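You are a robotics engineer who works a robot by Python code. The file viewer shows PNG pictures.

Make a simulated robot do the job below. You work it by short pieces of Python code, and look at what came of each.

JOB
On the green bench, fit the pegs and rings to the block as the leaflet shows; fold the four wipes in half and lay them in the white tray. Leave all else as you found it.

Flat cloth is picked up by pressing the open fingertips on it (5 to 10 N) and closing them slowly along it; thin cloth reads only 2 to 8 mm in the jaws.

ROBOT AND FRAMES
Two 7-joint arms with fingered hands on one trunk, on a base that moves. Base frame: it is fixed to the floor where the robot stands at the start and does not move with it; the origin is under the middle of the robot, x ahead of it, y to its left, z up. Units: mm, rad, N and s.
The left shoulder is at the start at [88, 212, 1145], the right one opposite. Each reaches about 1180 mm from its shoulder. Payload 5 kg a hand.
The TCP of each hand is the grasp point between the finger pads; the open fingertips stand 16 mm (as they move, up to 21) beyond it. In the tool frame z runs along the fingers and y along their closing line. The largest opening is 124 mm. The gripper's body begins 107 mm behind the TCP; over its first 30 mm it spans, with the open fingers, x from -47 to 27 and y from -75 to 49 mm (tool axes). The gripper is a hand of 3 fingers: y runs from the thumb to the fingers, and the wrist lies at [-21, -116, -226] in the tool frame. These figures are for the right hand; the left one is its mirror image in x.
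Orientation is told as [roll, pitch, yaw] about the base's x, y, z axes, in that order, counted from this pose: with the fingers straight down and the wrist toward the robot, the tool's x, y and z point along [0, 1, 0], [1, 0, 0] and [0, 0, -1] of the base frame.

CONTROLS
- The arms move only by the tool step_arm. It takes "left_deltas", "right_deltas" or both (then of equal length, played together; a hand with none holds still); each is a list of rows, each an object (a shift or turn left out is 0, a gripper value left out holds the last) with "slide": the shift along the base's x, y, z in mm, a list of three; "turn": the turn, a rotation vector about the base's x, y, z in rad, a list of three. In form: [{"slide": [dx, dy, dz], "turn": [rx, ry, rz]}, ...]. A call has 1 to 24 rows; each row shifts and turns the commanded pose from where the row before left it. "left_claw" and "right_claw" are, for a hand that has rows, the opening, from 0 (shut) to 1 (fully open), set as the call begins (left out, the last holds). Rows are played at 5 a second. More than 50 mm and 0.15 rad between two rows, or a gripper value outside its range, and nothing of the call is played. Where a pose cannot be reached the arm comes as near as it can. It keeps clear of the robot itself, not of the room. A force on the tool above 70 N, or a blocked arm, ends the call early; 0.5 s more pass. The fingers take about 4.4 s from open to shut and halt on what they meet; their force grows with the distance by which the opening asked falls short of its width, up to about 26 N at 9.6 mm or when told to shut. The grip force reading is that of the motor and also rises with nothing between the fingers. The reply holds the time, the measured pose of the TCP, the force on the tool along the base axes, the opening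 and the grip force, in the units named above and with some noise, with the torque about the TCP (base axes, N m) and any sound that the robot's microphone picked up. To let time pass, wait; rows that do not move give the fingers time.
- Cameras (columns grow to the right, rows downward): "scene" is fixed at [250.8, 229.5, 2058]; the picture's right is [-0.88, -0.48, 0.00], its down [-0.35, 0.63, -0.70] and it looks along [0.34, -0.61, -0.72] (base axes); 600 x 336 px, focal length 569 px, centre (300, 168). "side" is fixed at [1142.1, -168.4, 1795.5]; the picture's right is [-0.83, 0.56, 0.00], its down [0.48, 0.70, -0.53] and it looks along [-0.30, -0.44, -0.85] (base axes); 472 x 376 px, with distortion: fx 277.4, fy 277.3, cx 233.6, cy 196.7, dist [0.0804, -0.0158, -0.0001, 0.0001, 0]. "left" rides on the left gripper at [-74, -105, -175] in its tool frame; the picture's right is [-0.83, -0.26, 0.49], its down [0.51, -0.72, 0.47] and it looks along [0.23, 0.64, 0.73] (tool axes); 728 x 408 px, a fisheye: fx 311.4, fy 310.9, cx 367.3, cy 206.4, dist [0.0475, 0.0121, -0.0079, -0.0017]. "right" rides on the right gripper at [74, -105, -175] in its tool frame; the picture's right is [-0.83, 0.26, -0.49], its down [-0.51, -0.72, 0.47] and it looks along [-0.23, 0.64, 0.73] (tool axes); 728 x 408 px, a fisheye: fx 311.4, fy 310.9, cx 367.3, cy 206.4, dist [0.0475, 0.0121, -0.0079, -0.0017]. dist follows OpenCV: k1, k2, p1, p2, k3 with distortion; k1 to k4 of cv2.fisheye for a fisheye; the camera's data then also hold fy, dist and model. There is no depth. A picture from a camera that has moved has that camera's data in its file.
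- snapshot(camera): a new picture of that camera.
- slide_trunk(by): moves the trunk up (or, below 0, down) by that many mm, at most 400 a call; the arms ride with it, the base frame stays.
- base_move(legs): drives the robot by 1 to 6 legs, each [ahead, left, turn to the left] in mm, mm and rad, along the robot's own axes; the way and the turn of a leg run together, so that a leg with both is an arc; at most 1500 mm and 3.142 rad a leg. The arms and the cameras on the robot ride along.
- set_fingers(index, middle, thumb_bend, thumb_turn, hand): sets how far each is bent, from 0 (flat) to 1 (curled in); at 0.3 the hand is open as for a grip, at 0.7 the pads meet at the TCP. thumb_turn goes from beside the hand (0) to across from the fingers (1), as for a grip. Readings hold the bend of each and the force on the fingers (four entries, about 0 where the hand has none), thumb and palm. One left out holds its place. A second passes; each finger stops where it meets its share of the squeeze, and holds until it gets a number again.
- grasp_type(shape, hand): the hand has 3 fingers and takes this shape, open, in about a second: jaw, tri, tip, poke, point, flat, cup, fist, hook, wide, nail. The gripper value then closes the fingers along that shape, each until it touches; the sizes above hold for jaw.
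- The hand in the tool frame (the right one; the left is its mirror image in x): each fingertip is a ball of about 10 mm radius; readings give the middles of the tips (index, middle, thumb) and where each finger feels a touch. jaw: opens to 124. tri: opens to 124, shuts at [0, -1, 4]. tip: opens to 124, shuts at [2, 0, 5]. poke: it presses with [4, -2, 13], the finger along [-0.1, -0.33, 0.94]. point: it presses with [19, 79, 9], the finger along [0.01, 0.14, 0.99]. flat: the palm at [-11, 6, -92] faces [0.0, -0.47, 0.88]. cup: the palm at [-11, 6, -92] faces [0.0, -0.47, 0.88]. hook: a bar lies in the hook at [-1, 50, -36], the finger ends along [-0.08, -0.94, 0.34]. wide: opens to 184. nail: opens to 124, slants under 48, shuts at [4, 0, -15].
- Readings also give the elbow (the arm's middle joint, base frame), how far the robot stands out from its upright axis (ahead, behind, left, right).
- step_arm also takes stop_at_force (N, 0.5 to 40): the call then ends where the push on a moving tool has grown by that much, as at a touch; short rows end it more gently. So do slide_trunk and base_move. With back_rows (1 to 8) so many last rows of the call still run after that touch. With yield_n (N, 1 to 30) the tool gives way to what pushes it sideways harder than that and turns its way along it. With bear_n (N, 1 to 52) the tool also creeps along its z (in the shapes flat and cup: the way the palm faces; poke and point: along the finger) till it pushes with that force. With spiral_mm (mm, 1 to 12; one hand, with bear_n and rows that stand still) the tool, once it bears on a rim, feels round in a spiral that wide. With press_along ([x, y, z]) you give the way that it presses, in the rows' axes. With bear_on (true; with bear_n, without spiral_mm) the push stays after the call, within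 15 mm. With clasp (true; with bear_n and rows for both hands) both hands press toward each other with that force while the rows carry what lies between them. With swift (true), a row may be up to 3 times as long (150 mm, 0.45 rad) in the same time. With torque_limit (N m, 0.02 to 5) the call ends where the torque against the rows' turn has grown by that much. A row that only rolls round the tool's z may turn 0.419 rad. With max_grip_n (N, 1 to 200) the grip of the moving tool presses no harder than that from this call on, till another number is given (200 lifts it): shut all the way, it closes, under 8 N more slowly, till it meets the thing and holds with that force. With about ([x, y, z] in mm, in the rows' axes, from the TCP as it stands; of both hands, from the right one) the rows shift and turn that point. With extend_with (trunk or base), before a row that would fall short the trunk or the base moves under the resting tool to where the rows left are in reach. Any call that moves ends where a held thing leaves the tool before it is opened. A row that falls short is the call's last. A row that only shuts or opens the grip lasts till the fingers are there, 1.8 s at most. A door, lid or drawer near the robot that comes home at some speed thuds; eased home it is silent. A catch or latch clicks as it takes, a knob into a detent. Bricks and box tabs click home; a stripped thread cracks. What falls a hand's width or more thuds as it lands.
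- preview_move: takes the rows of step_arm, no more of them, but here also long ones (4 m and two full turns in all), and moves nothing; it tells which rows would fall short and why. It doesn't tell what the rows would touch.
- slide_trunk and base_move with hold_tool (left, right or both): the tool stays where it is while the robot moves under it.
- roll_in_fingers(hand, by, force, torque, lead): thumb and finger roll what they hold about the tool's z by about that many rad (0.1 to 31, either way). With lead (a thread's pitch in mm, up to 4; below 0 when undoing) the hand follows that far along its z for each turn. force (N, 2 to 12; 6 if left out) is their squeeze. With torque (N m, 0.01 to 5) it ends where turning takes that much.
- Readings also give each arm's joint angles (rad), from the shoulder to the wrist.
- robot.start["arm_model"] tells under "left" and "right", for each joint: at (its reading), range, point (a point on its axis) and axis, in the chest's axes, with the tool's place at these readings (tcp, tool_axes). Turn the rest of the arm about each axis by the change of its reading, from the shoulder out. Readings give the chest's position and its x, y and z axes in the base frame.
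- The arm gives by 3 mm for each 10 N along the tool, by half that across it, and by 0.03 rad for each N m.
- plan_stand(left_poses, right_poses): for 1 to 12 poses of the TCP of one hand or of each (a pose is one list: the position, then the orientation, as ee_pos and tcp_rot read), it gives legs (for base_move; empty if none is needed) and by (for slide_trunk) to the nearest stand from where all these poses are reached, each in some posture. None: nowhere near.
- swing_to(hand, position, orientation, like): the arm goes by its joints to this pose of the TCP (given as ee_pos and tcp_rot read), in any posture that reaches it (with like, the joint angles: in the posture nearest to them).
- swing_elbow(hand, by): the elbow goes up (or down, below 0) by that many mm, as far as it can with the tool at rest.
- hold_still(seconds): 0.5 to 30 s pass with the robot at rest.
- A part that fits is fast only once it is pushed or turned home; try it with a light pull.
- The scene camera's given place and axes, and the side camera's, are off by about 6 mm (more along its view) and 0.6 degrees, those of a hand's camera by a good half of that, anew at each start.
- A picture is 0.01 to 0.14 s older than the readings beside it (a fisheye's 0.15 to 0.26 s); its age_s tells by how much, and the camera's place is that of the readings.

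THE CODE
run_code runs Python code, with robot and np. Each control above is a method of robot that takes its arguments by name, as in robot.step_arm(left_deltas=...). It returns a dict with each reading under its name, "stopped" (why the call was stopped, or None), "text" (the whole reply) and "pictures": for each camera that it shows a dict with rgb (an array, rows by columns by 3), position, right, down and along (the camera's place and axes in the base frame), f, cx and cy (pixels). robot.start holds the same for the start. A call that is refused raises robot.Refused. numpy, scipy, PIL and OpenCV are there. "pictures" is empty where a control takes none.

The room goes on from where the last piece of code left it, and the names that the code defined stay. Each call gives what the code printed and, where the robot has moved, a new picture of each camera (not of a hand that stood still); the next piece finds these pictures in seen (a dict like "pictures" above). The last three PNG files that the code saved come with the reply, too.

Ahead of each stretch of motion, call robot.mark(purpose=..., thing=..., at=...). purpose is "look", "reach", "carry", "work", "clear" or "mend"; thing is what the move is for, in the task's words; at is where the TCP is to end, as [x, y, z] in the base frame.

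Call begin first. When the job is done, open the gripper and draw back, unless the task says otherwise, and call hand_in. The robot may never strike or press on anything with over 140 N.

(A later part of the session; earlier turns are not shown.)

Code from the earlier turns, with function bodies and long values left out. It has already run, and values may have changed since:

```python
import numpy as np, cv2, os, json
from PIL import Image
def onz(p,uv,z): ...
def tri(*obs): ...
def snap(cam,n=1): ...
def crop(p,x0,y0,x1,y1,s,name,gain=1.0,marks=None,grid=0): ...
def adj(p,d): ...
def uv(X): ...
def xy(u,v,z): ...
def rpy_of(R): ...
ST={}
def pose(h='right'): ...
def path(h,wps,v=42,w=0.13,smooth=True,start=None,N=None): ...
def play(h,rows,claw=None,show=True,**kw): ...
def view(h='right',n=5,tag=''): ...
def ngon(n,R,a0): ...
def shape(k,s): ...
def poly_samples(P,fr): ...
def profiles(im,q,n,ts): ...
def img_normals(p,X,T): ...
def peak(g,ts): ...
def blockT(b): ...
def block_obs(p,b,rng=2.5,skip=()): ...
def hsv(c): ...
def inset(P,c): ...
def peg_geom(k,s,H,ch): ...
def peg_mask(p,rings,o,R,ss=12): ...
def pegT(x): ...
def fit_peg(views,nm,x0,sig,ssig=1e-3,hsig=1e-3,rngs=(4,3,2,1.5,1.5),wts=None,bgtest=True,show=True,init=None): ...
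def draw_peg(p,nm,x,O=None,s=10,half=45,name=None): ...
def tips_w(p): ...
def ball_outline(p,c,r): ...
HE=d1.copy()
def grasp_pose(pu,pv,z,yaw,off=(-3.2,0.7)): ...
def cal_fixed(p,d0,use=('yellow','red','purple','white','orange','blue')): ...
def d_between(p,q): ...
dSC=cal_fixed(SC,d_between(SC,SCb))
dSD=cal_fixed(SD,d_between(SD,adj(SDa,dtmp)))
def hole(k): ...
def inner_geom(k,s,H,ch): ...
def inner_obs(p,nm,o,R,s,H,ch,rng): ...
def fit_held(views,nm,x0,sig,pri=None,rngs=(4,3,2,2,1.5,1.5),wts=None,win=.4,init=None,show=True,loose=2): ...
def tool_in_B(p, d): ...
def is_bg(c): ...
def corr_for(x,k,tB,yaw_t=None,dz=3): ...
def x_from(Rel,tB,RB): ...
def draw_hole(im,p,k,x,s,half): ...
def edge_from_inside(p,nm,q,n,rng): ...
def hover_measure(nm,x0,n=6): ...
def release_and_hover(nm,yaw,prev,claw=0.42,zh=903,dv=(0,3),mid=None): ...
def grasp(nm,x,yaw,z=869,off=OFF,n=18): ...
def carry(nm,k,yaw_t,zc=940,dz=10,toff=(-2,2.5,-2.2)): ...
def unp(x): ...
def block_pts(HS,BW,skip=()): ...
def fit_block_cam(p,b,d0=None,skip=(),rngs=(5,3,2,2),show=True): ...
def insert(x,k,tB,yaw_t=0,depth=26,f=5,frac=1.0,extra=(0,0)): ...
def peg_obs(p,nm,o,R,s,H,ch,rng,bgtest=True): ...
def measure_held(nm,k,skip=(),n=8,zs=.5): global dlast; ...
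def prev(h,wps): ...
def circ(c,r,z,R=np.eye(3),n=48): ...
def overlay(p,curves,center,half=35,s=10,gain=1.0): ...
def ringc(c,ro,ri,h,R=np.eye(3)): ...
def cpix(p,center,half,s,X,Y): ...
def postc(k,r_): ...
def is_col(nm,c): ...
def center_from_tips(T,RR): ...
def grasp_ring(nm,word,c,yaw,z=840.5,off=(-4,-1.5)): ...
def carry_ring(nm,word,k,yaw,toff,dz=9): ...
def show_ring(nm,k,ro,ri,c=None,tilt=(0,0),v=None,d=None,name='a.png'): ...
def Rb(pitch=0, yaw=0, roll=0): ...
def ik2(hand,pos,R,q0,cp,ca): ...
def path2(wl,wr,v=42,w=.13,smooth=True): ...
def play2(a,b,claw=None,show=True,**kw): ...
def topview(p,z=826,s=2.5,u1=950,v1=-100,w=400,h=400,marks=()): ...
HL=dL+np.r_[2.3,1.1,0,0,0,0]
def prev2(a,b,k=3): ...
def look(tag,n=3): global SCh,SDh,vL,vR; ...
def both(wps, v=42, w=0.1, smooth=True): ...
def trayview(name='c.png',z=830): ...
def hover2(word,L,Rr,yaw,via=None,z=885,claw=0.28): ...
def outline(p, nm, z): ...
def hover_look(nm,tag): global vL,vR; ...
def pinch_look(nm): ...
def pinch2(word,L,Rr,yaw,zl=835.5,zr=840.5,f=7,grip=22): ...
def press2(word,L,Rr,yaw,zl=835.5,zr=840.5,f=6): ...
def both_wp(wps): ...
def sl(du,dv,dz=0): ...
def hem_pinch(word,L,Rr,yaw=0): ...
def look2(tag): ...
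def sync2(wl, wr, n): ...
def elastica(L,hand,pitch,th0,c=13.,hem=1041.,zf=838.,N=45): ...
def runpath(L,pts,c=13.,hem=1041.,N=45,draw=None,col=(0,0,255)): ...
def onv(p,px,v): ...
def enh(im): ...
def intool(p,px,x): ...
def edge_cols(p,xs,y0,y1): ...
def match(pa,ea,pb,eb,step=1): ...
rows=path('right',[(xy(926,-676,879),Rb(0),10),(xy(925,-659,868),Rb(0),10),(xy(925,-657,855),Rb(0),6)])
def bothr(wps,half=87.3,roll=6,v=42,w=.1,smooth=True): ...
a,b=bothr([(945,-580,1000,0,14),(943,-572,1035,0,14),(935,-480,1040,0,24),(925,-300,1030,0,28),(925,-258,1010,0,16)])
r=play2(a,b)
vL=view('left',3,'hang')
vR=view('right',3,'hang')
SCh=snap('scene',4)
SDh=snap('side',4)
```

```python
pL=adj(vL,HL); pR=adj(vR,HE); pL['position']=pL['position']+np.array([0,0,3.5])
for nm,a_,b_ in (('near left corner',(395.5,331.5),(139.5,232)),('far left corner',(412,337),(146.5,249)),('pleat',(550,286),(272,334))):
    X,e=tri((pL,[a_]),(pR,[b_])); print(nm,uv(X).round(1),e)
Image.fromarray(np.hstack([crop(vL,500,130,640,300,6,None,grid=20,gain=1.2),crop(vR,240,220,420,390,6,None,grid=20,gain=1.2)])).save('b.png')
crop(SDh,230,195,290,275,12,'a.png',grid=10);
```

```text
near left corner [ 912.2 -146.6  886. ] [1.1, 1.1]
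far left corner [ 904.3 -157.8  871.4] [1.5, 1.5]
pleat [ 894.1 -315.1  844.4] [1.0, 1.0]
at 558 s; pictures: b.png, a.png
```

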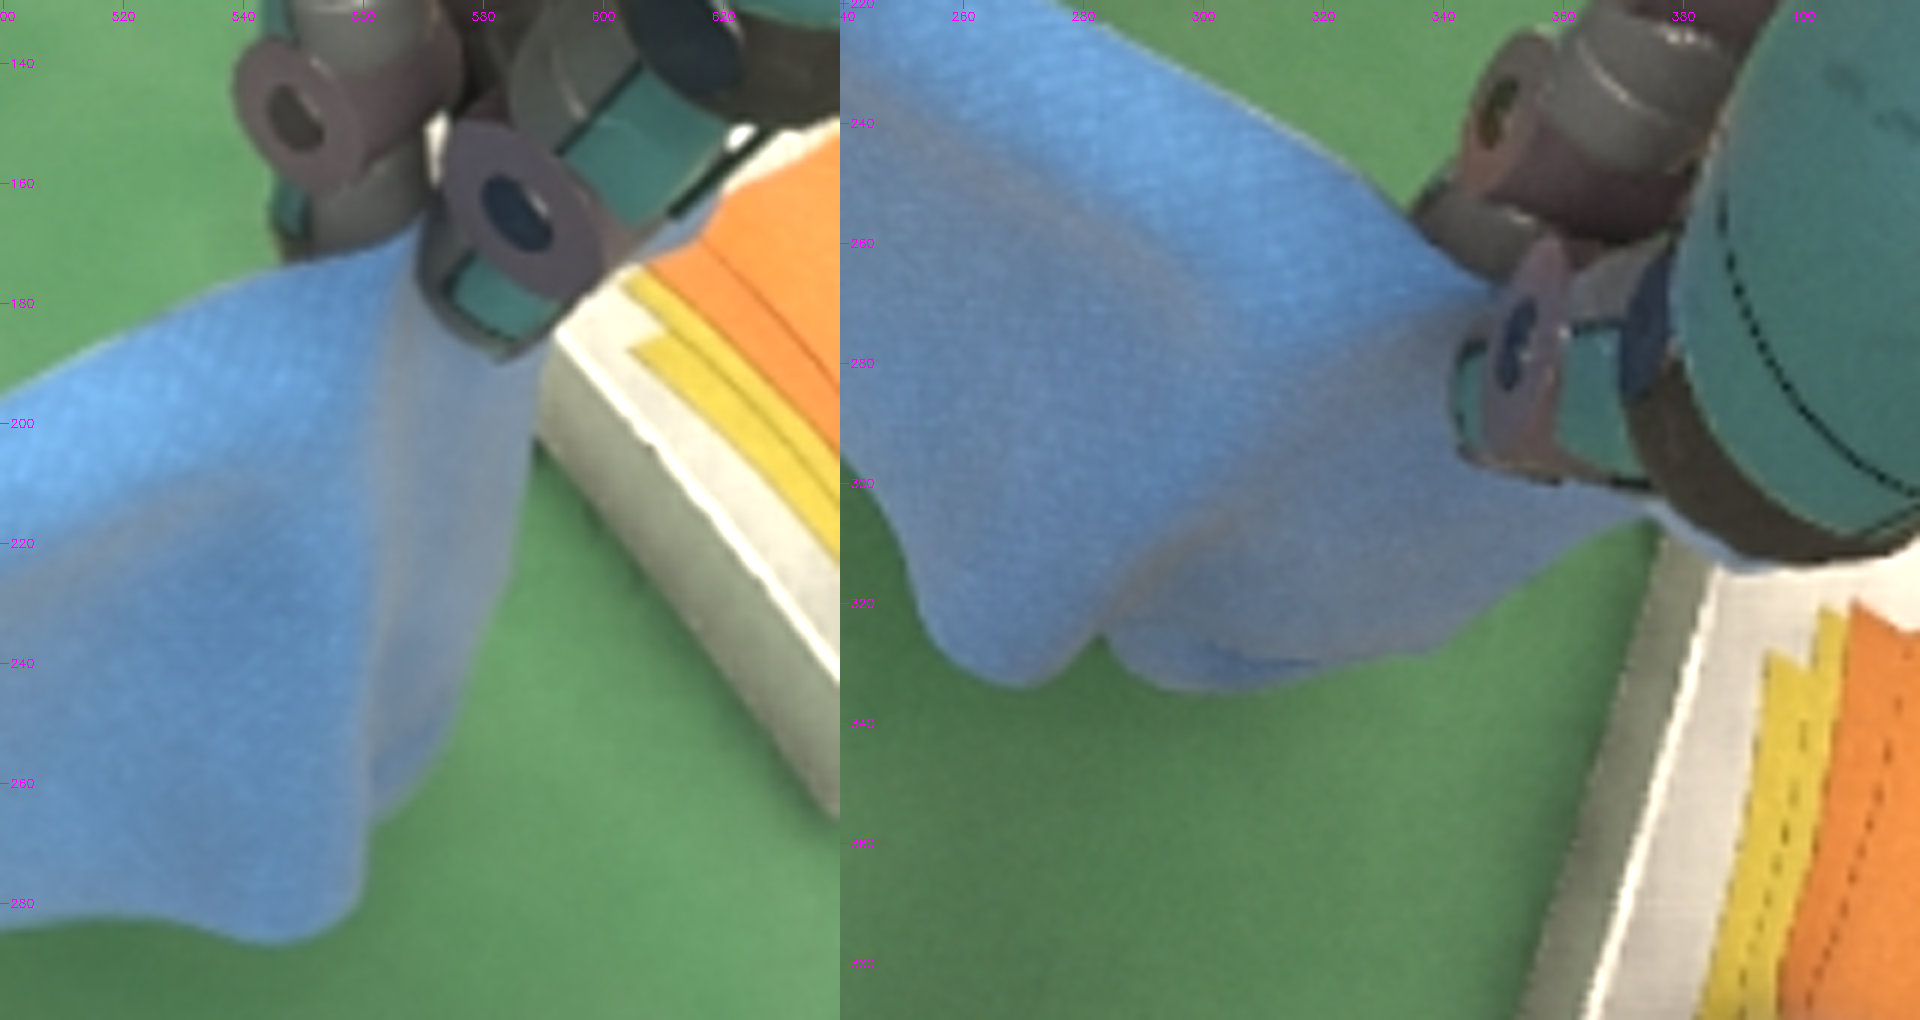

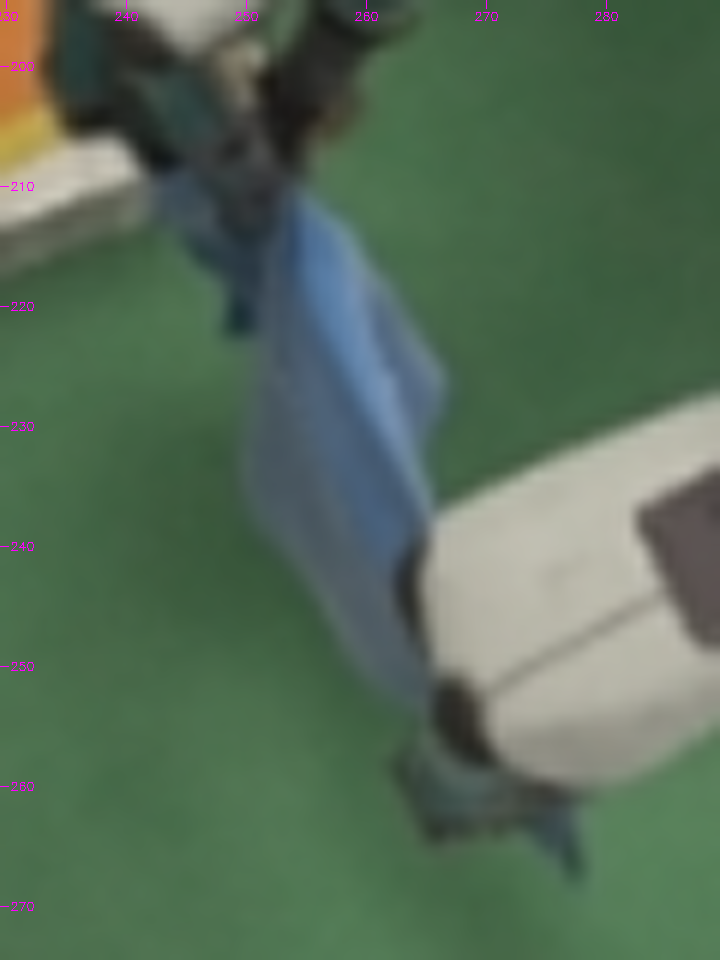

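```python
SCh=snap('scene',8); SDh=snap('side',8); pS=adj(SCh,dSC); pD=adj(SDh,dSD)
for nm,a_,b_ in (('near left corner',(395.5,331.5),(139.5,232)),('far left corner',(412,337),(146.5,249))):
    X,e=tri((pL,[a_]),(pR,[b_]),(pD,[(277.5,268)])); print(nm,uv(X).round(1),e)
    for z in(900,890,880,870,860): print('   z',z,uv(onz(pL,[a_],z))[0].round(1),uv(onz(pR,[b_],z))[0].round(1),uv(onz(pD,[(277.5,268)],z))[0].round(1))
X,e=tri((pL,[(550,286)]),(pR,[(272,334)]),(pS,[(233.5,232)]),(pD,[(266.5,226.5)])); print('pleat',uv(X).round(1),e)
for z in(910,900,890,880,870): print('   z',z,uv(onz(pL,[(550,286)],z))[0].round(1),uv(onz(pR,[(272,334)],z))[0].round(1),uv(onz(pS,[(233.5,232)],z))[0].round(1),uv(onz(pD,[(266.5,226.5)],z))[0].round(1))
Image.fromarray(np.hstack([crop(SCh,185,175,255,265,11,None,grid=10,gain=1.15),crop(SDh,225,190,295,280,11,None,grid=10,gain=1.4)])).save('a.png')
Image.fromarray(np.hstack([crop(vL,355,250,455,350,9,None,grid=10,gain=1.2),crop(vR,120,165,220,265,9,None,grid=10,gain=1.2)])).save('b.png')
```

```text
near left corner [ 909.6 -151.8  897.3] [2.8, 0.4, 2.5]
   z 900 [ 906.8 -150.4  900. ] [ 909.1 -153.2  900. ] [ 911.8 -153.   900. ]
   z 890 [ 909.9 -147.8  890. ] [ 912.1 -148.4  890. ] [ 909.2 -155.4  890. ]
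   z 880 [ 913.  -145.2  880. ] [ 915.1 -143.5  880. ] [ 906.5 -157.8  880. ]
   z 870 [ 916.1 -142.6  870. ] [ 918.1 -138.6  870. ] [ 903.9 -160.1  870. ]
   z 860 [ 919.2 -140.   860. ] [ 921.1 -133.7  860. ] [ 901.2 -162.5  860. ]
far left corner [ 904.2 -158.7  873.2] [1.8, 1.2, 0.9]
   z 900 [ 895.1 -164.1  900. ] [ 898.4 -169.9  900. ] [ 911.8 -153.   900. ]
   z 890 [ 897.8 -161.9  890. ] [ 901.  -165.6  890. ] [ 909.2 -155.4  890. ]
   z 880 [ 900.5 -159.8  880. ] [ 903.6 -161.3  880. ] [ 906.5 -157.8  880. ]
   z 870 [ 903.2 -157.7  870. ] [ 906.2 -157.   870. ] [ 903.9 -160.1  870. ]
   z 860 [ 905.9 -155.5  860. ] [ 908.9 -152.7  860. ] [ 901.2 -162.5  860. ]
pleat [ 880.7 -301.5  913.3] [4.5, 9.6, 5.4, 5.9]
   z 910 [ 878.6 -298.5  910. ] [ 881.3 -311.3  910. ] [ 888.9 -303.7  910. ] [ 878.1 -296.9  910. ]
   z 900 [ 880.8 -301.1  900. ] [ 883.4 -311.9  900. ] [ 894.9 -308.8  900. ] [ 875.1 -300.9  900. ]
   z 890 [ 883.  -303.6  890. ] [ 885.5 -312.4  890. ] [ 900.8 -313.9  890. ] [ 872.  -304.9  890. ]
   z 880 [ 885.2 -306.1  880. ] [ 887.6 -313.   880. ] [ 906.8 -319.   880. ] [ 869.  -308.9  880. ]
   z 870 [ 887.4 -308.7  870. ] [ 889.7 -313.6  870. ] [ 912.7 -324.1  870. ] [ 865.9 -312.9  870. ]
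at 558 s; pictures: a.png, b.png
```

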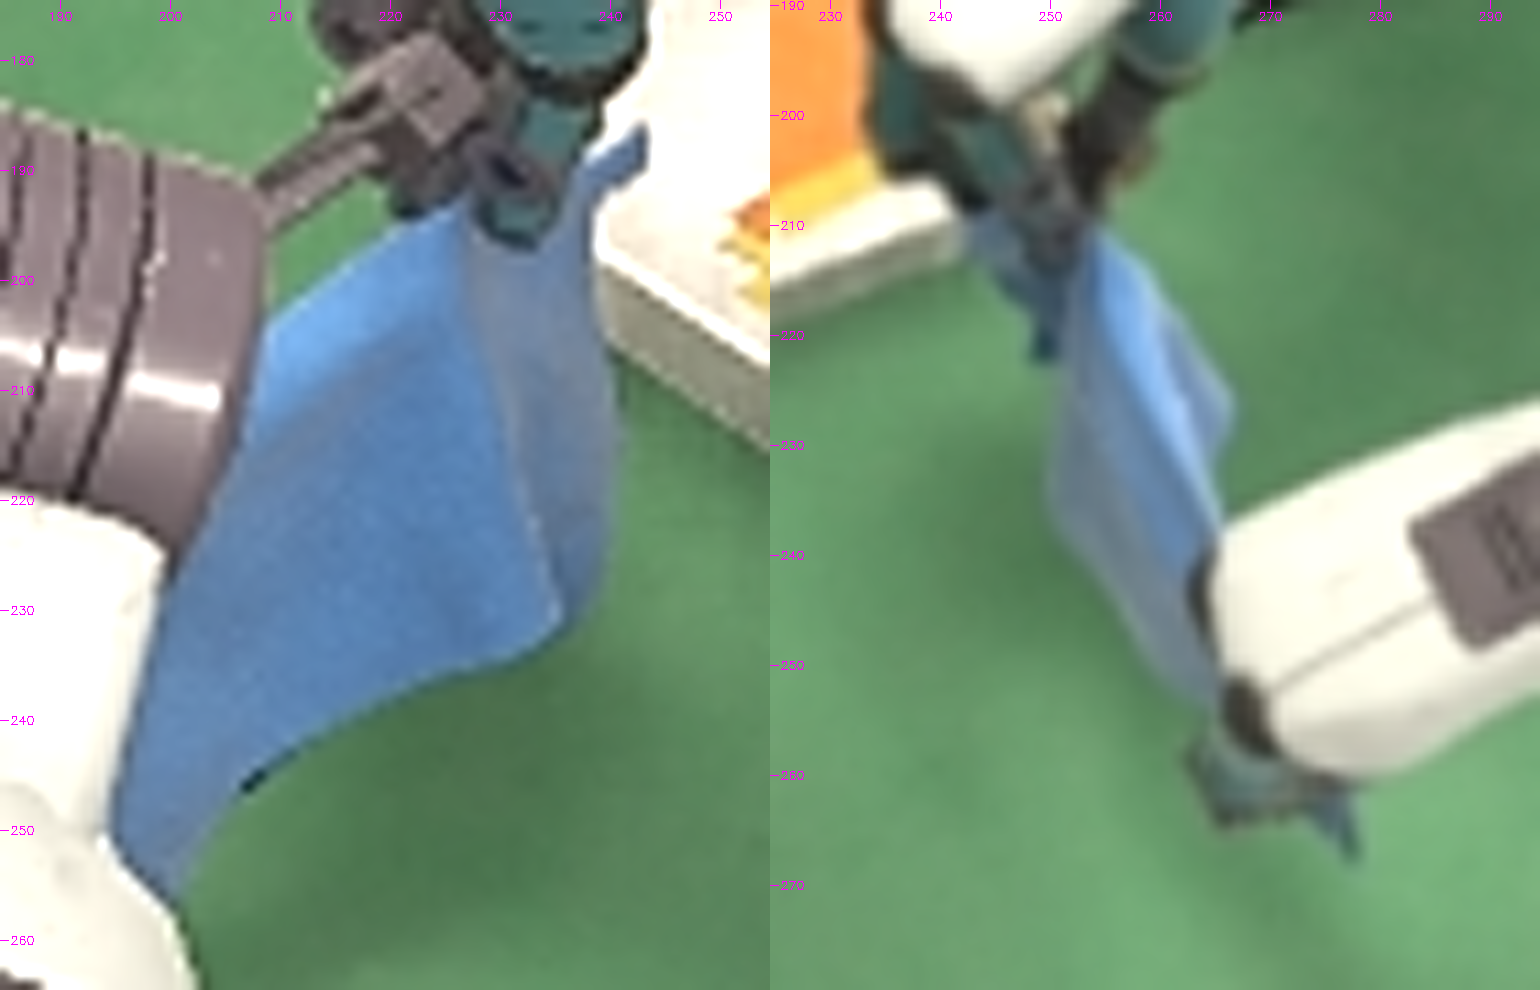

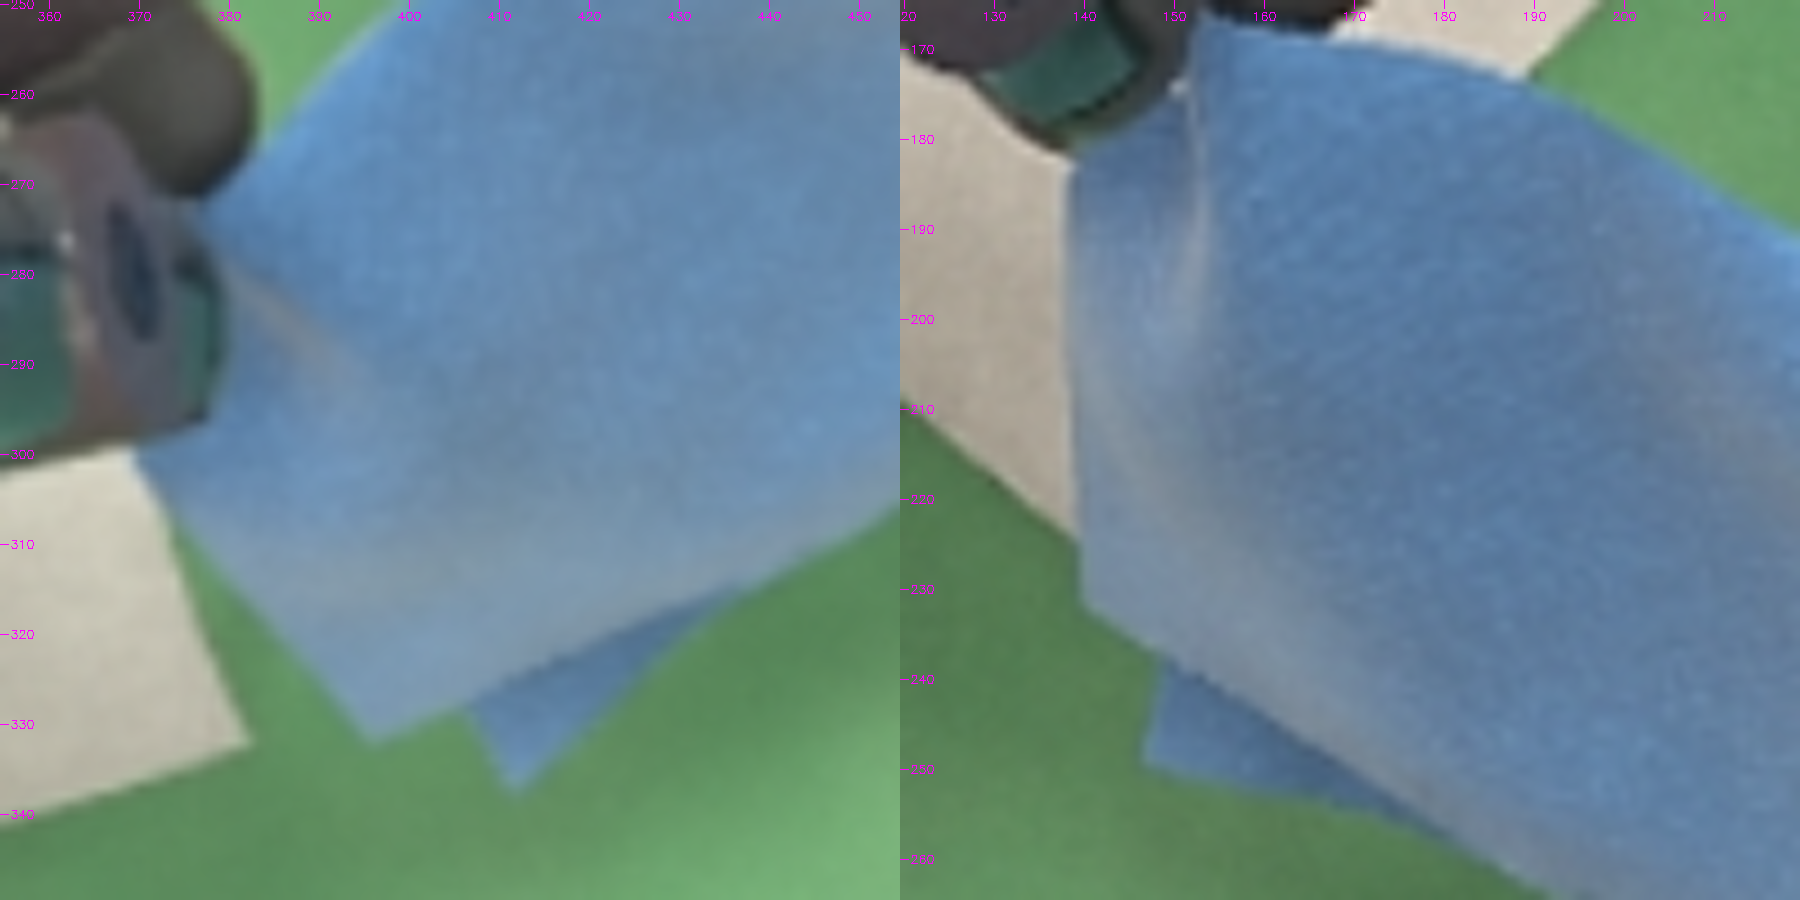

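```python
robot.mark(purpose='mend',thing='blue wipe',at=list(xy(690,-345,848)))
a,b=bothr([(915,-258,983,0,14),(880,-258,958,0,16),(830,-258,923,0,18),(780,-258,884,0,18),(745,-258,857,0,16),(715,-258,847,0,14),(685,-258,845.5,0,12)])
prev2(a,b); r=play2(a,b)
def benchlook(tag,u1=950,v1=-110,w=320,h=320,s=2.5,n=3):
    global vL,vR,SCh,SDh
    vL=view('left',n,tag); vR=view('right',n,tag); SCh=snap('scene',n); SDh=snap('side',n)
    ms=[uv(pose(h_)[0])[:2] for h_ in('left','right')]
    k=dict(u1=u1,v1=v1,w=w,h=h,s=s)
    Image.fromarray(np.vstack([np.hstack([topview(adj(vL,HL),z=822,marks=ms[:1],**k),topview(adj(vR,HE),z=826,marks=ms[1:],**k)]),np.hstack([topview(adj(SCh,dSC),z=826,**k),topview(adj(SDh,dSD),z=826,**k)])])).save('a.png')
benchlook('laid',u1=930,h=300)
```

```text
22 every row is in reach
left fingertips at the last pose, as now bent (base frame): [[644.0, -304.0, 839.0], [643.0, -284.0, 839.0], [631.0, -292.0, 840.0]]
right fingertips at the last pose, as now bent (base frame): [[613.0, -459.0, 844.0], [605.0, -485.0, 842.0], [597.0, -467.0, 843.0]]
t 562.4 stopped None
  left uvz [ 685.5 -170.6  843. ] rpy [-6.1  0.2  0.2] F [-0.3, -0.1, 1.4] w 0.0 g 21.8 elb [453. 296. 996.]
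  right uvz [ 685.2 -345.1  847.8] rpy [ 5.9  0.2 -0. ] F [0.0, 0.3, 0.3] w 0.0 g 21.4 elb [ 532. -830. 1041.]
at 562 s; pictures: scene, right, left, side, a.png
```

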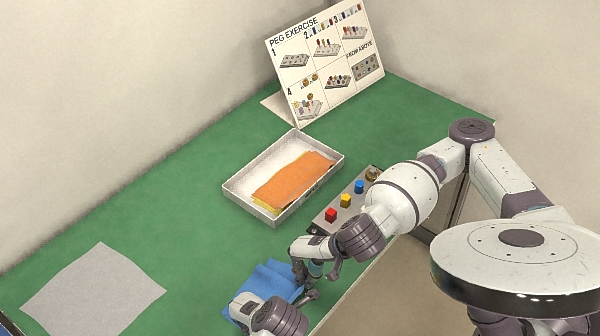

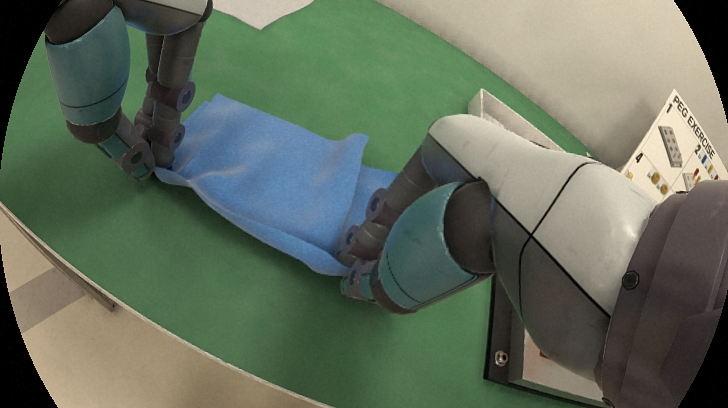

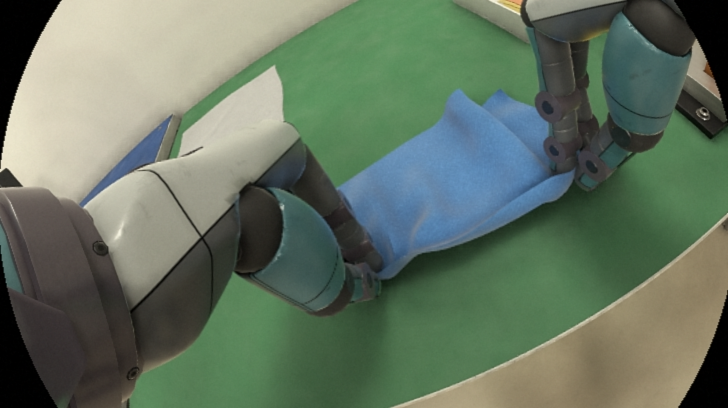

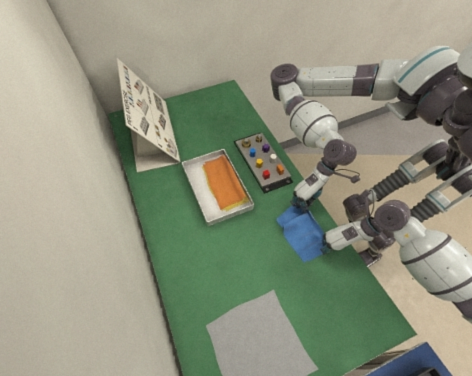

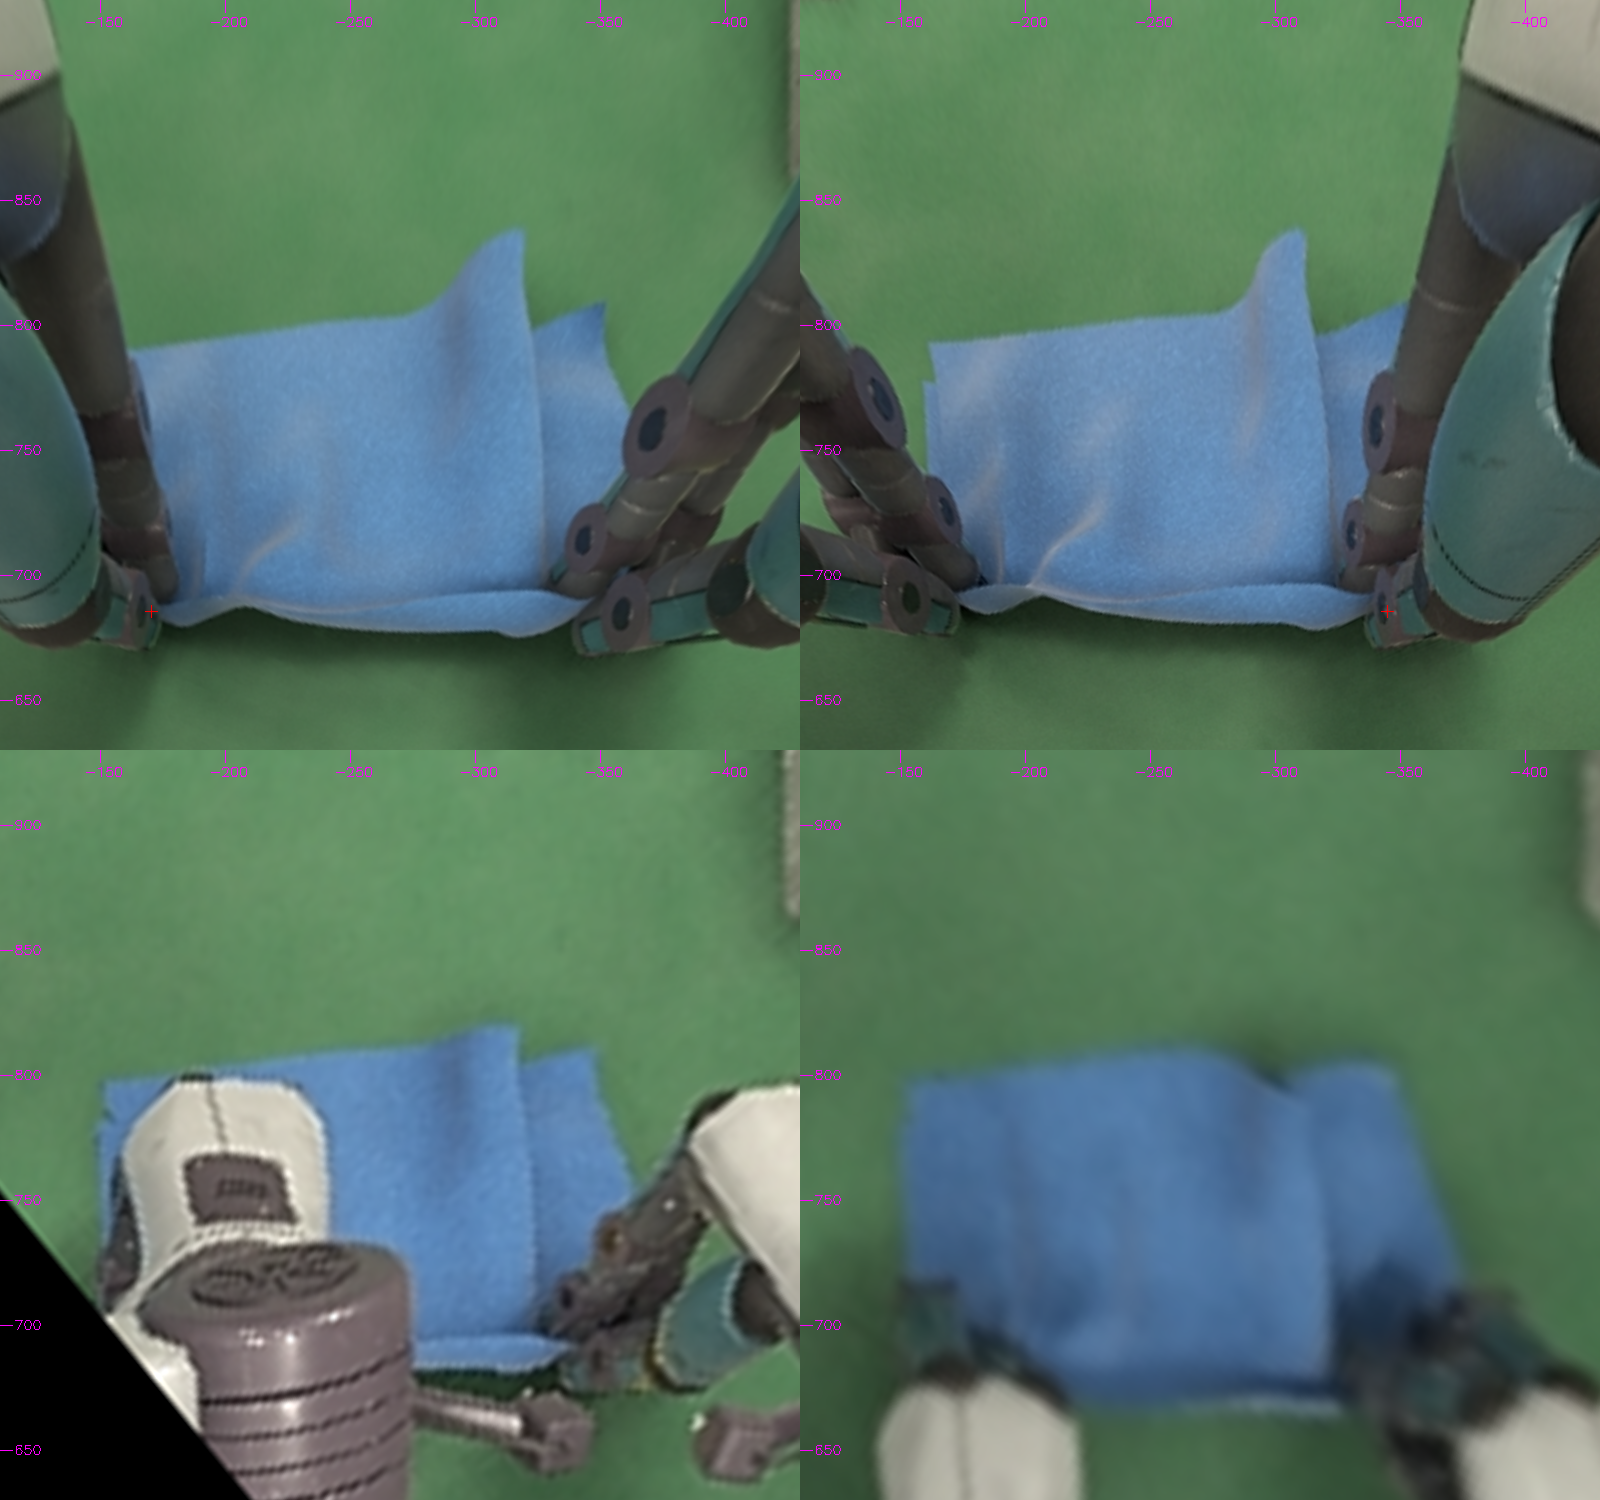

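```python
robot.mark(purpose='mend',thing='blue wipe',at=list(xy(775,-328,880)))
r=play2([{}]*3,[{}]*3,claw=0.2,show=False)
a,b=sync2([(xy(686,-171,866),Rb(1,0,-7)),(xy(705,-172,884),Rb(3,0,-8)),(xy(755,-176,884),Rb(7,0,-10)),(xy(765,-177,874),Rb(8,0,-10))],
          [(xy(686,-345,870),Rb(1,0,7)),(xy(705,-343,888),Rb(3,0,8)),(xy(765,-332,888),Rb(7,0,10)),(xy(777,-330,880),Rb(8,0,10))],[2,2,3,1])
prev2(a,b); r=play2(a,b)
benchlook('over hem',u1=900,h=260,s=2.7)
Image.fromarray(np.hstack([crop(vL,320,60,660,360,2.6,None,grid=20,gain=1.15),crop(vR,70,60,410,360,2.6,None,grid=20,gain=1.15)])).save('b.png')
```

```text
10 every row is in reach
left fingertips at the last pose, as now bent (base frame): [[736.0, -332.0, 868.0], [740.0, -309.0, 865.0], [693.0, -316.0, 874.0]]
right fingertips at the last pose, as now bent (base frame): [[722.0, -468.0, 873.0], [717.0, -491.0, 869.0], [676.0, -467.0, 879.0]]
t 566.4 stopped None
  left uvz [ 765.2 -176.6  874.3] rpy [-10.1   7.8  -0.1] F [-0.5, -0.2, 1.3] w 26.1 g 0.1 elb [ 491.  273. 1011.]
  right uvz [ 776.7 -330.8  879.4] rpy [10.1  7.9 -0. ] F [0.1, 0.2, -0.2] w 25.8 g 0.0 elb [ 557. -811. 1063.]
at 566 s; pictures: scene, right, left, side, a.png, b.png
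```

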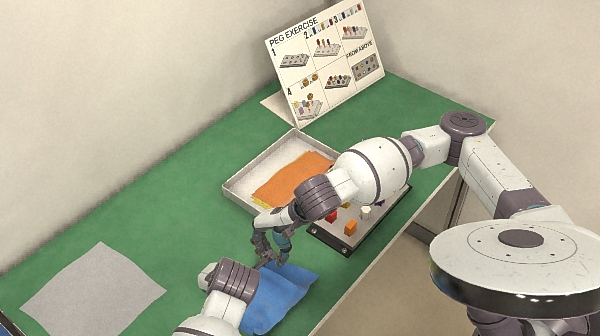

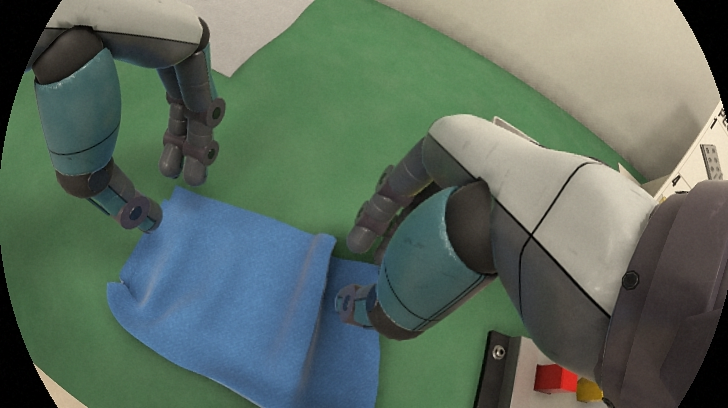

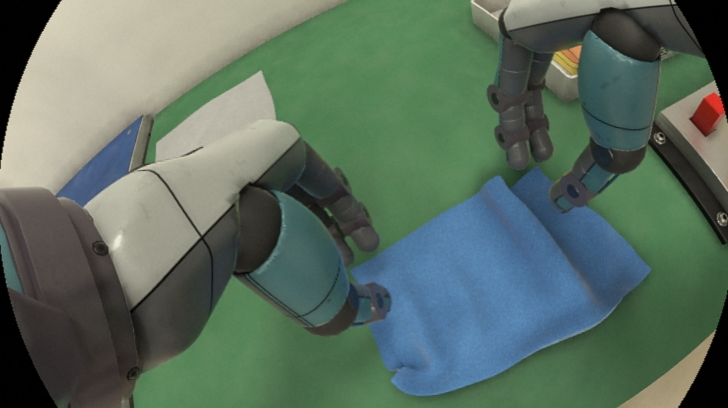

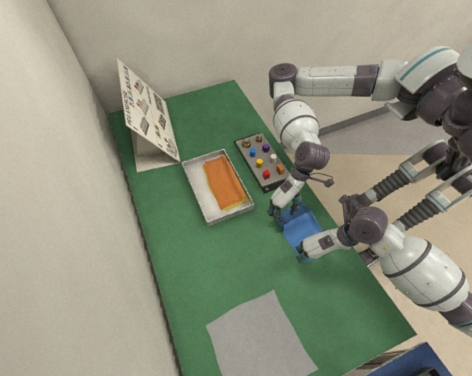

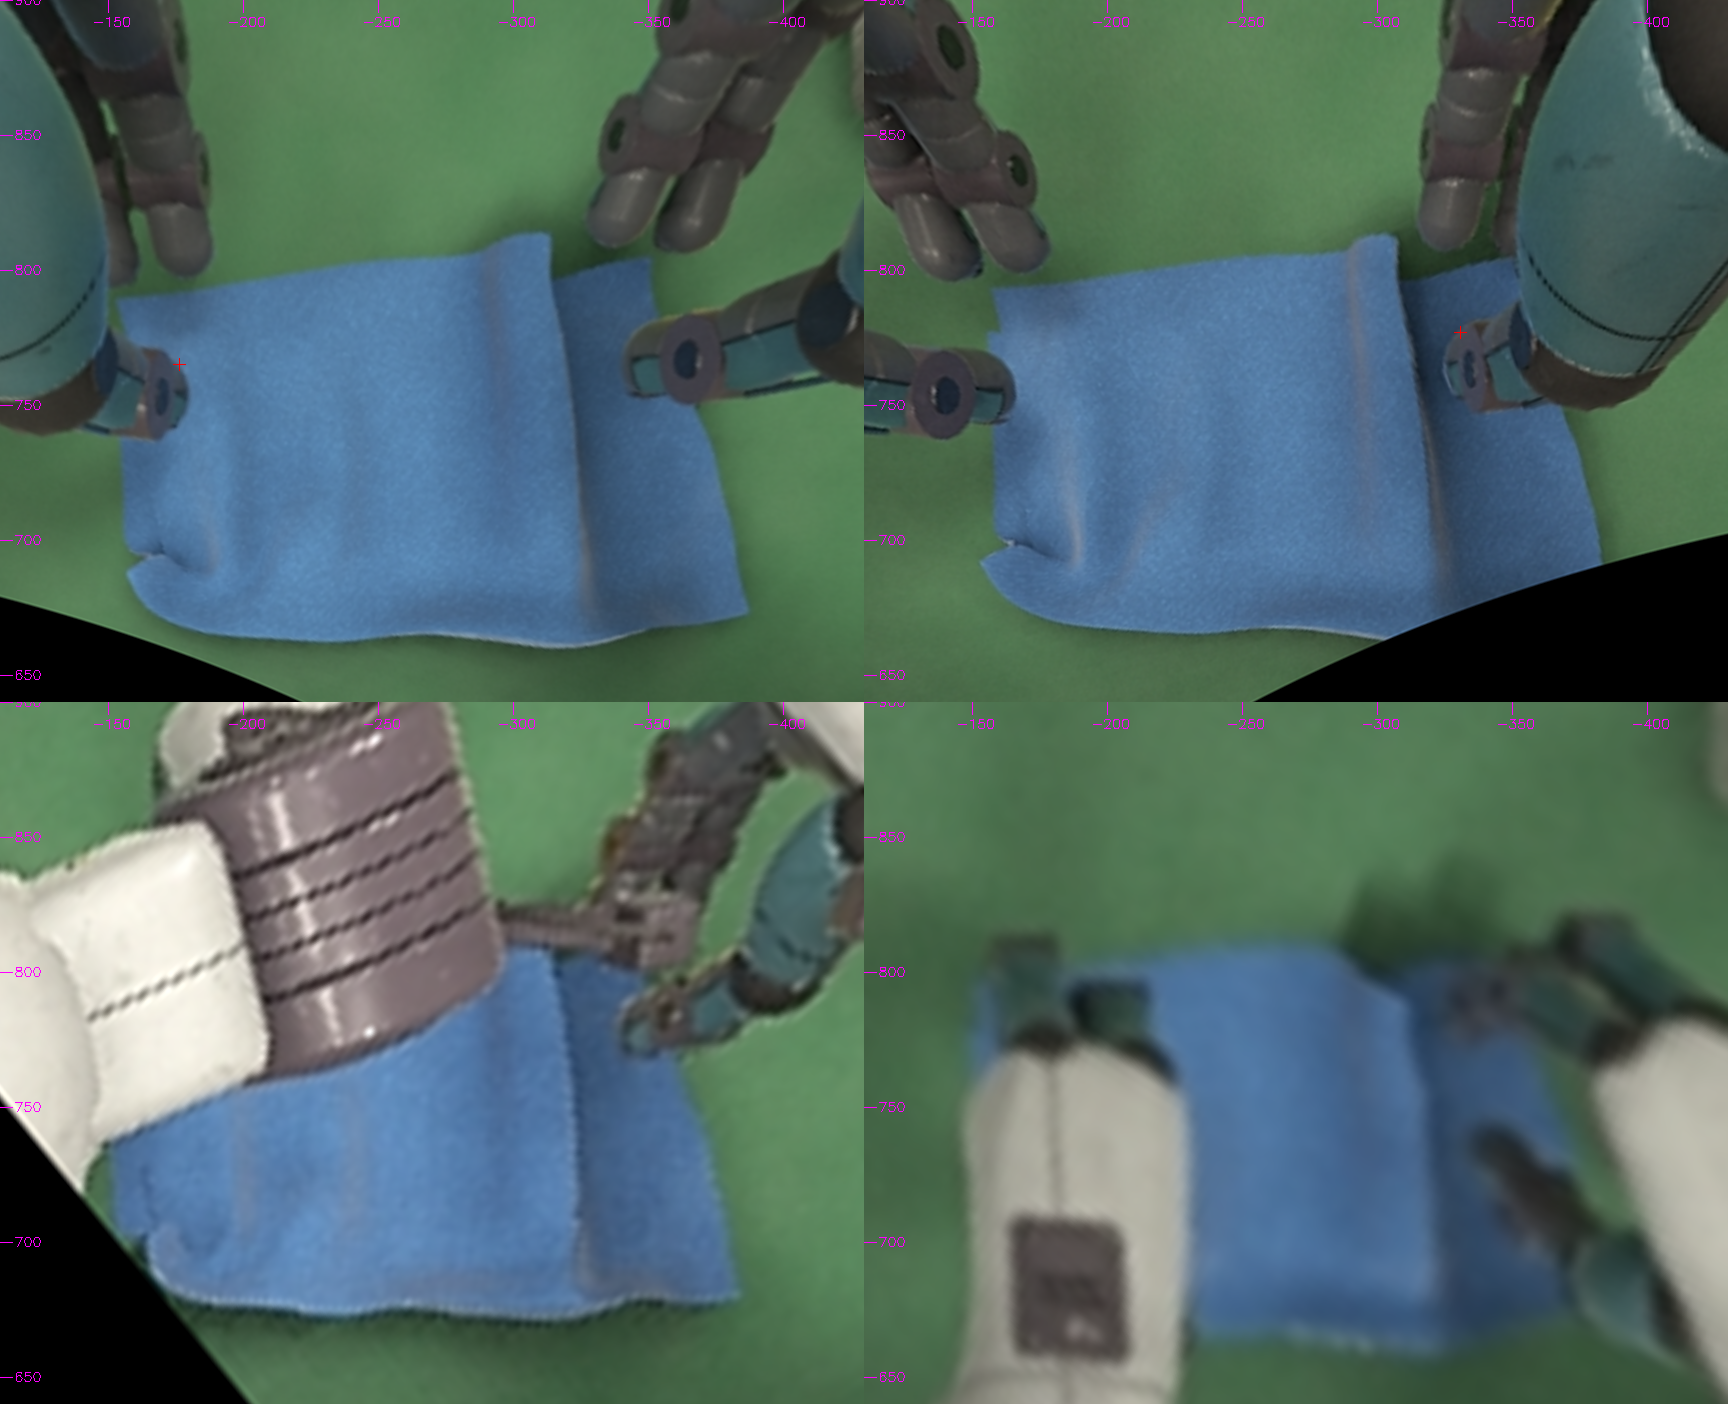

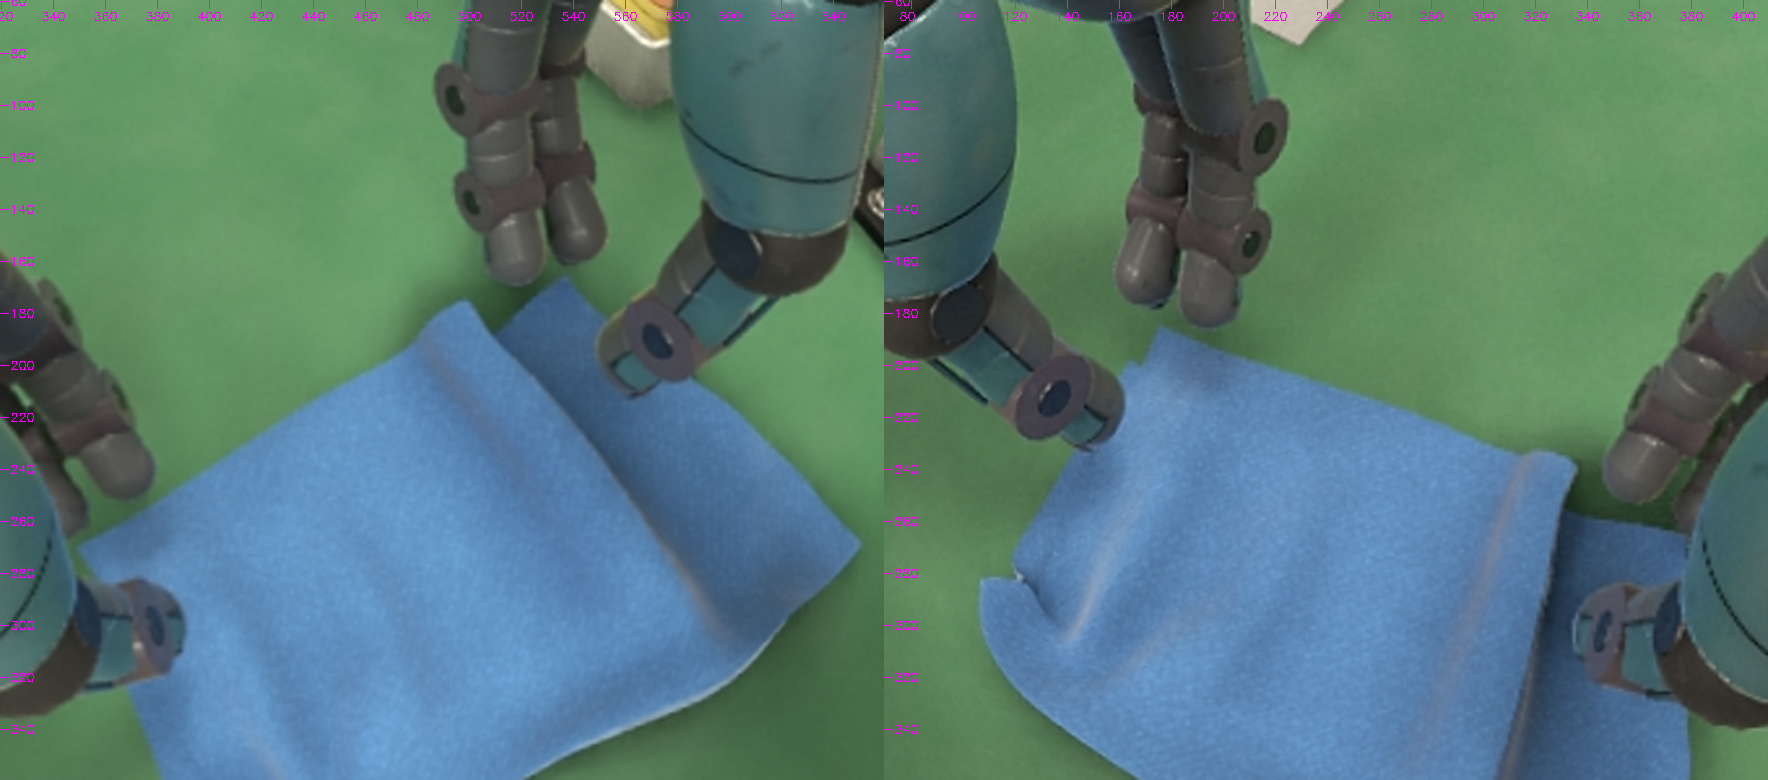

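```python
def tipw(h,i=1):
    p,R=pose(h); return uv(p+R@np.array(ST[h+'_fingertips'][i]))
print(tipw('left'),tipw('right'))
robot.mark(purpose='mend',thing='blue wipe',at=list(xy(777,-328,848)))
dl=np.array([783.5,-163,821+10+3.5])-tipw('left'); dr=np.array([797,-342,826+10+3.5])-tipw('right')
pl,Rl=pose('left'); pr,Rr=pose('right')
a,b=sync2([(pl+xy(dl[0],dl[1],dl[2]+9),Rl),(pl+xy(*dl),Rl)],[(pr+xy(dr[0],dr[1],dr[2]+9),Rr),(pr+xy(*dr),Rr)],[2,2])
r=play2(a,b,show=False)
r=play2([{}]*6,[{}]*6,bear_n=4,press_along=[0,0,-1])
print(tipw('left'),tipw('right'))
benchlook('pressed corners',u1=900,h=260,s=2.7)
```

```text
[ 786.262 -161.104  864.623] [ 796.367 -345.61   869.184]
t 569.6 stopped None
  left uvz [ 761.4 -178.9  841.1] rpy [-10.1   7.8  -0.1] F [-0.8, -0.2, 1.6] w 26.1 g 0.0 elb [485. 274. 999.]
  right uvz [ 778.4 -326.7  844. ] rpy [10.   7.7 -0. ] F [1.2, 0.1, 4.0] w 25.8 g 0.2 elb [ 554. -806. 1043.]
[ 782.524 -163.359  831.423] [ 799.037 -341.318  834.408]
at 570 s; pictures: scene, right, left, side, a.png
```

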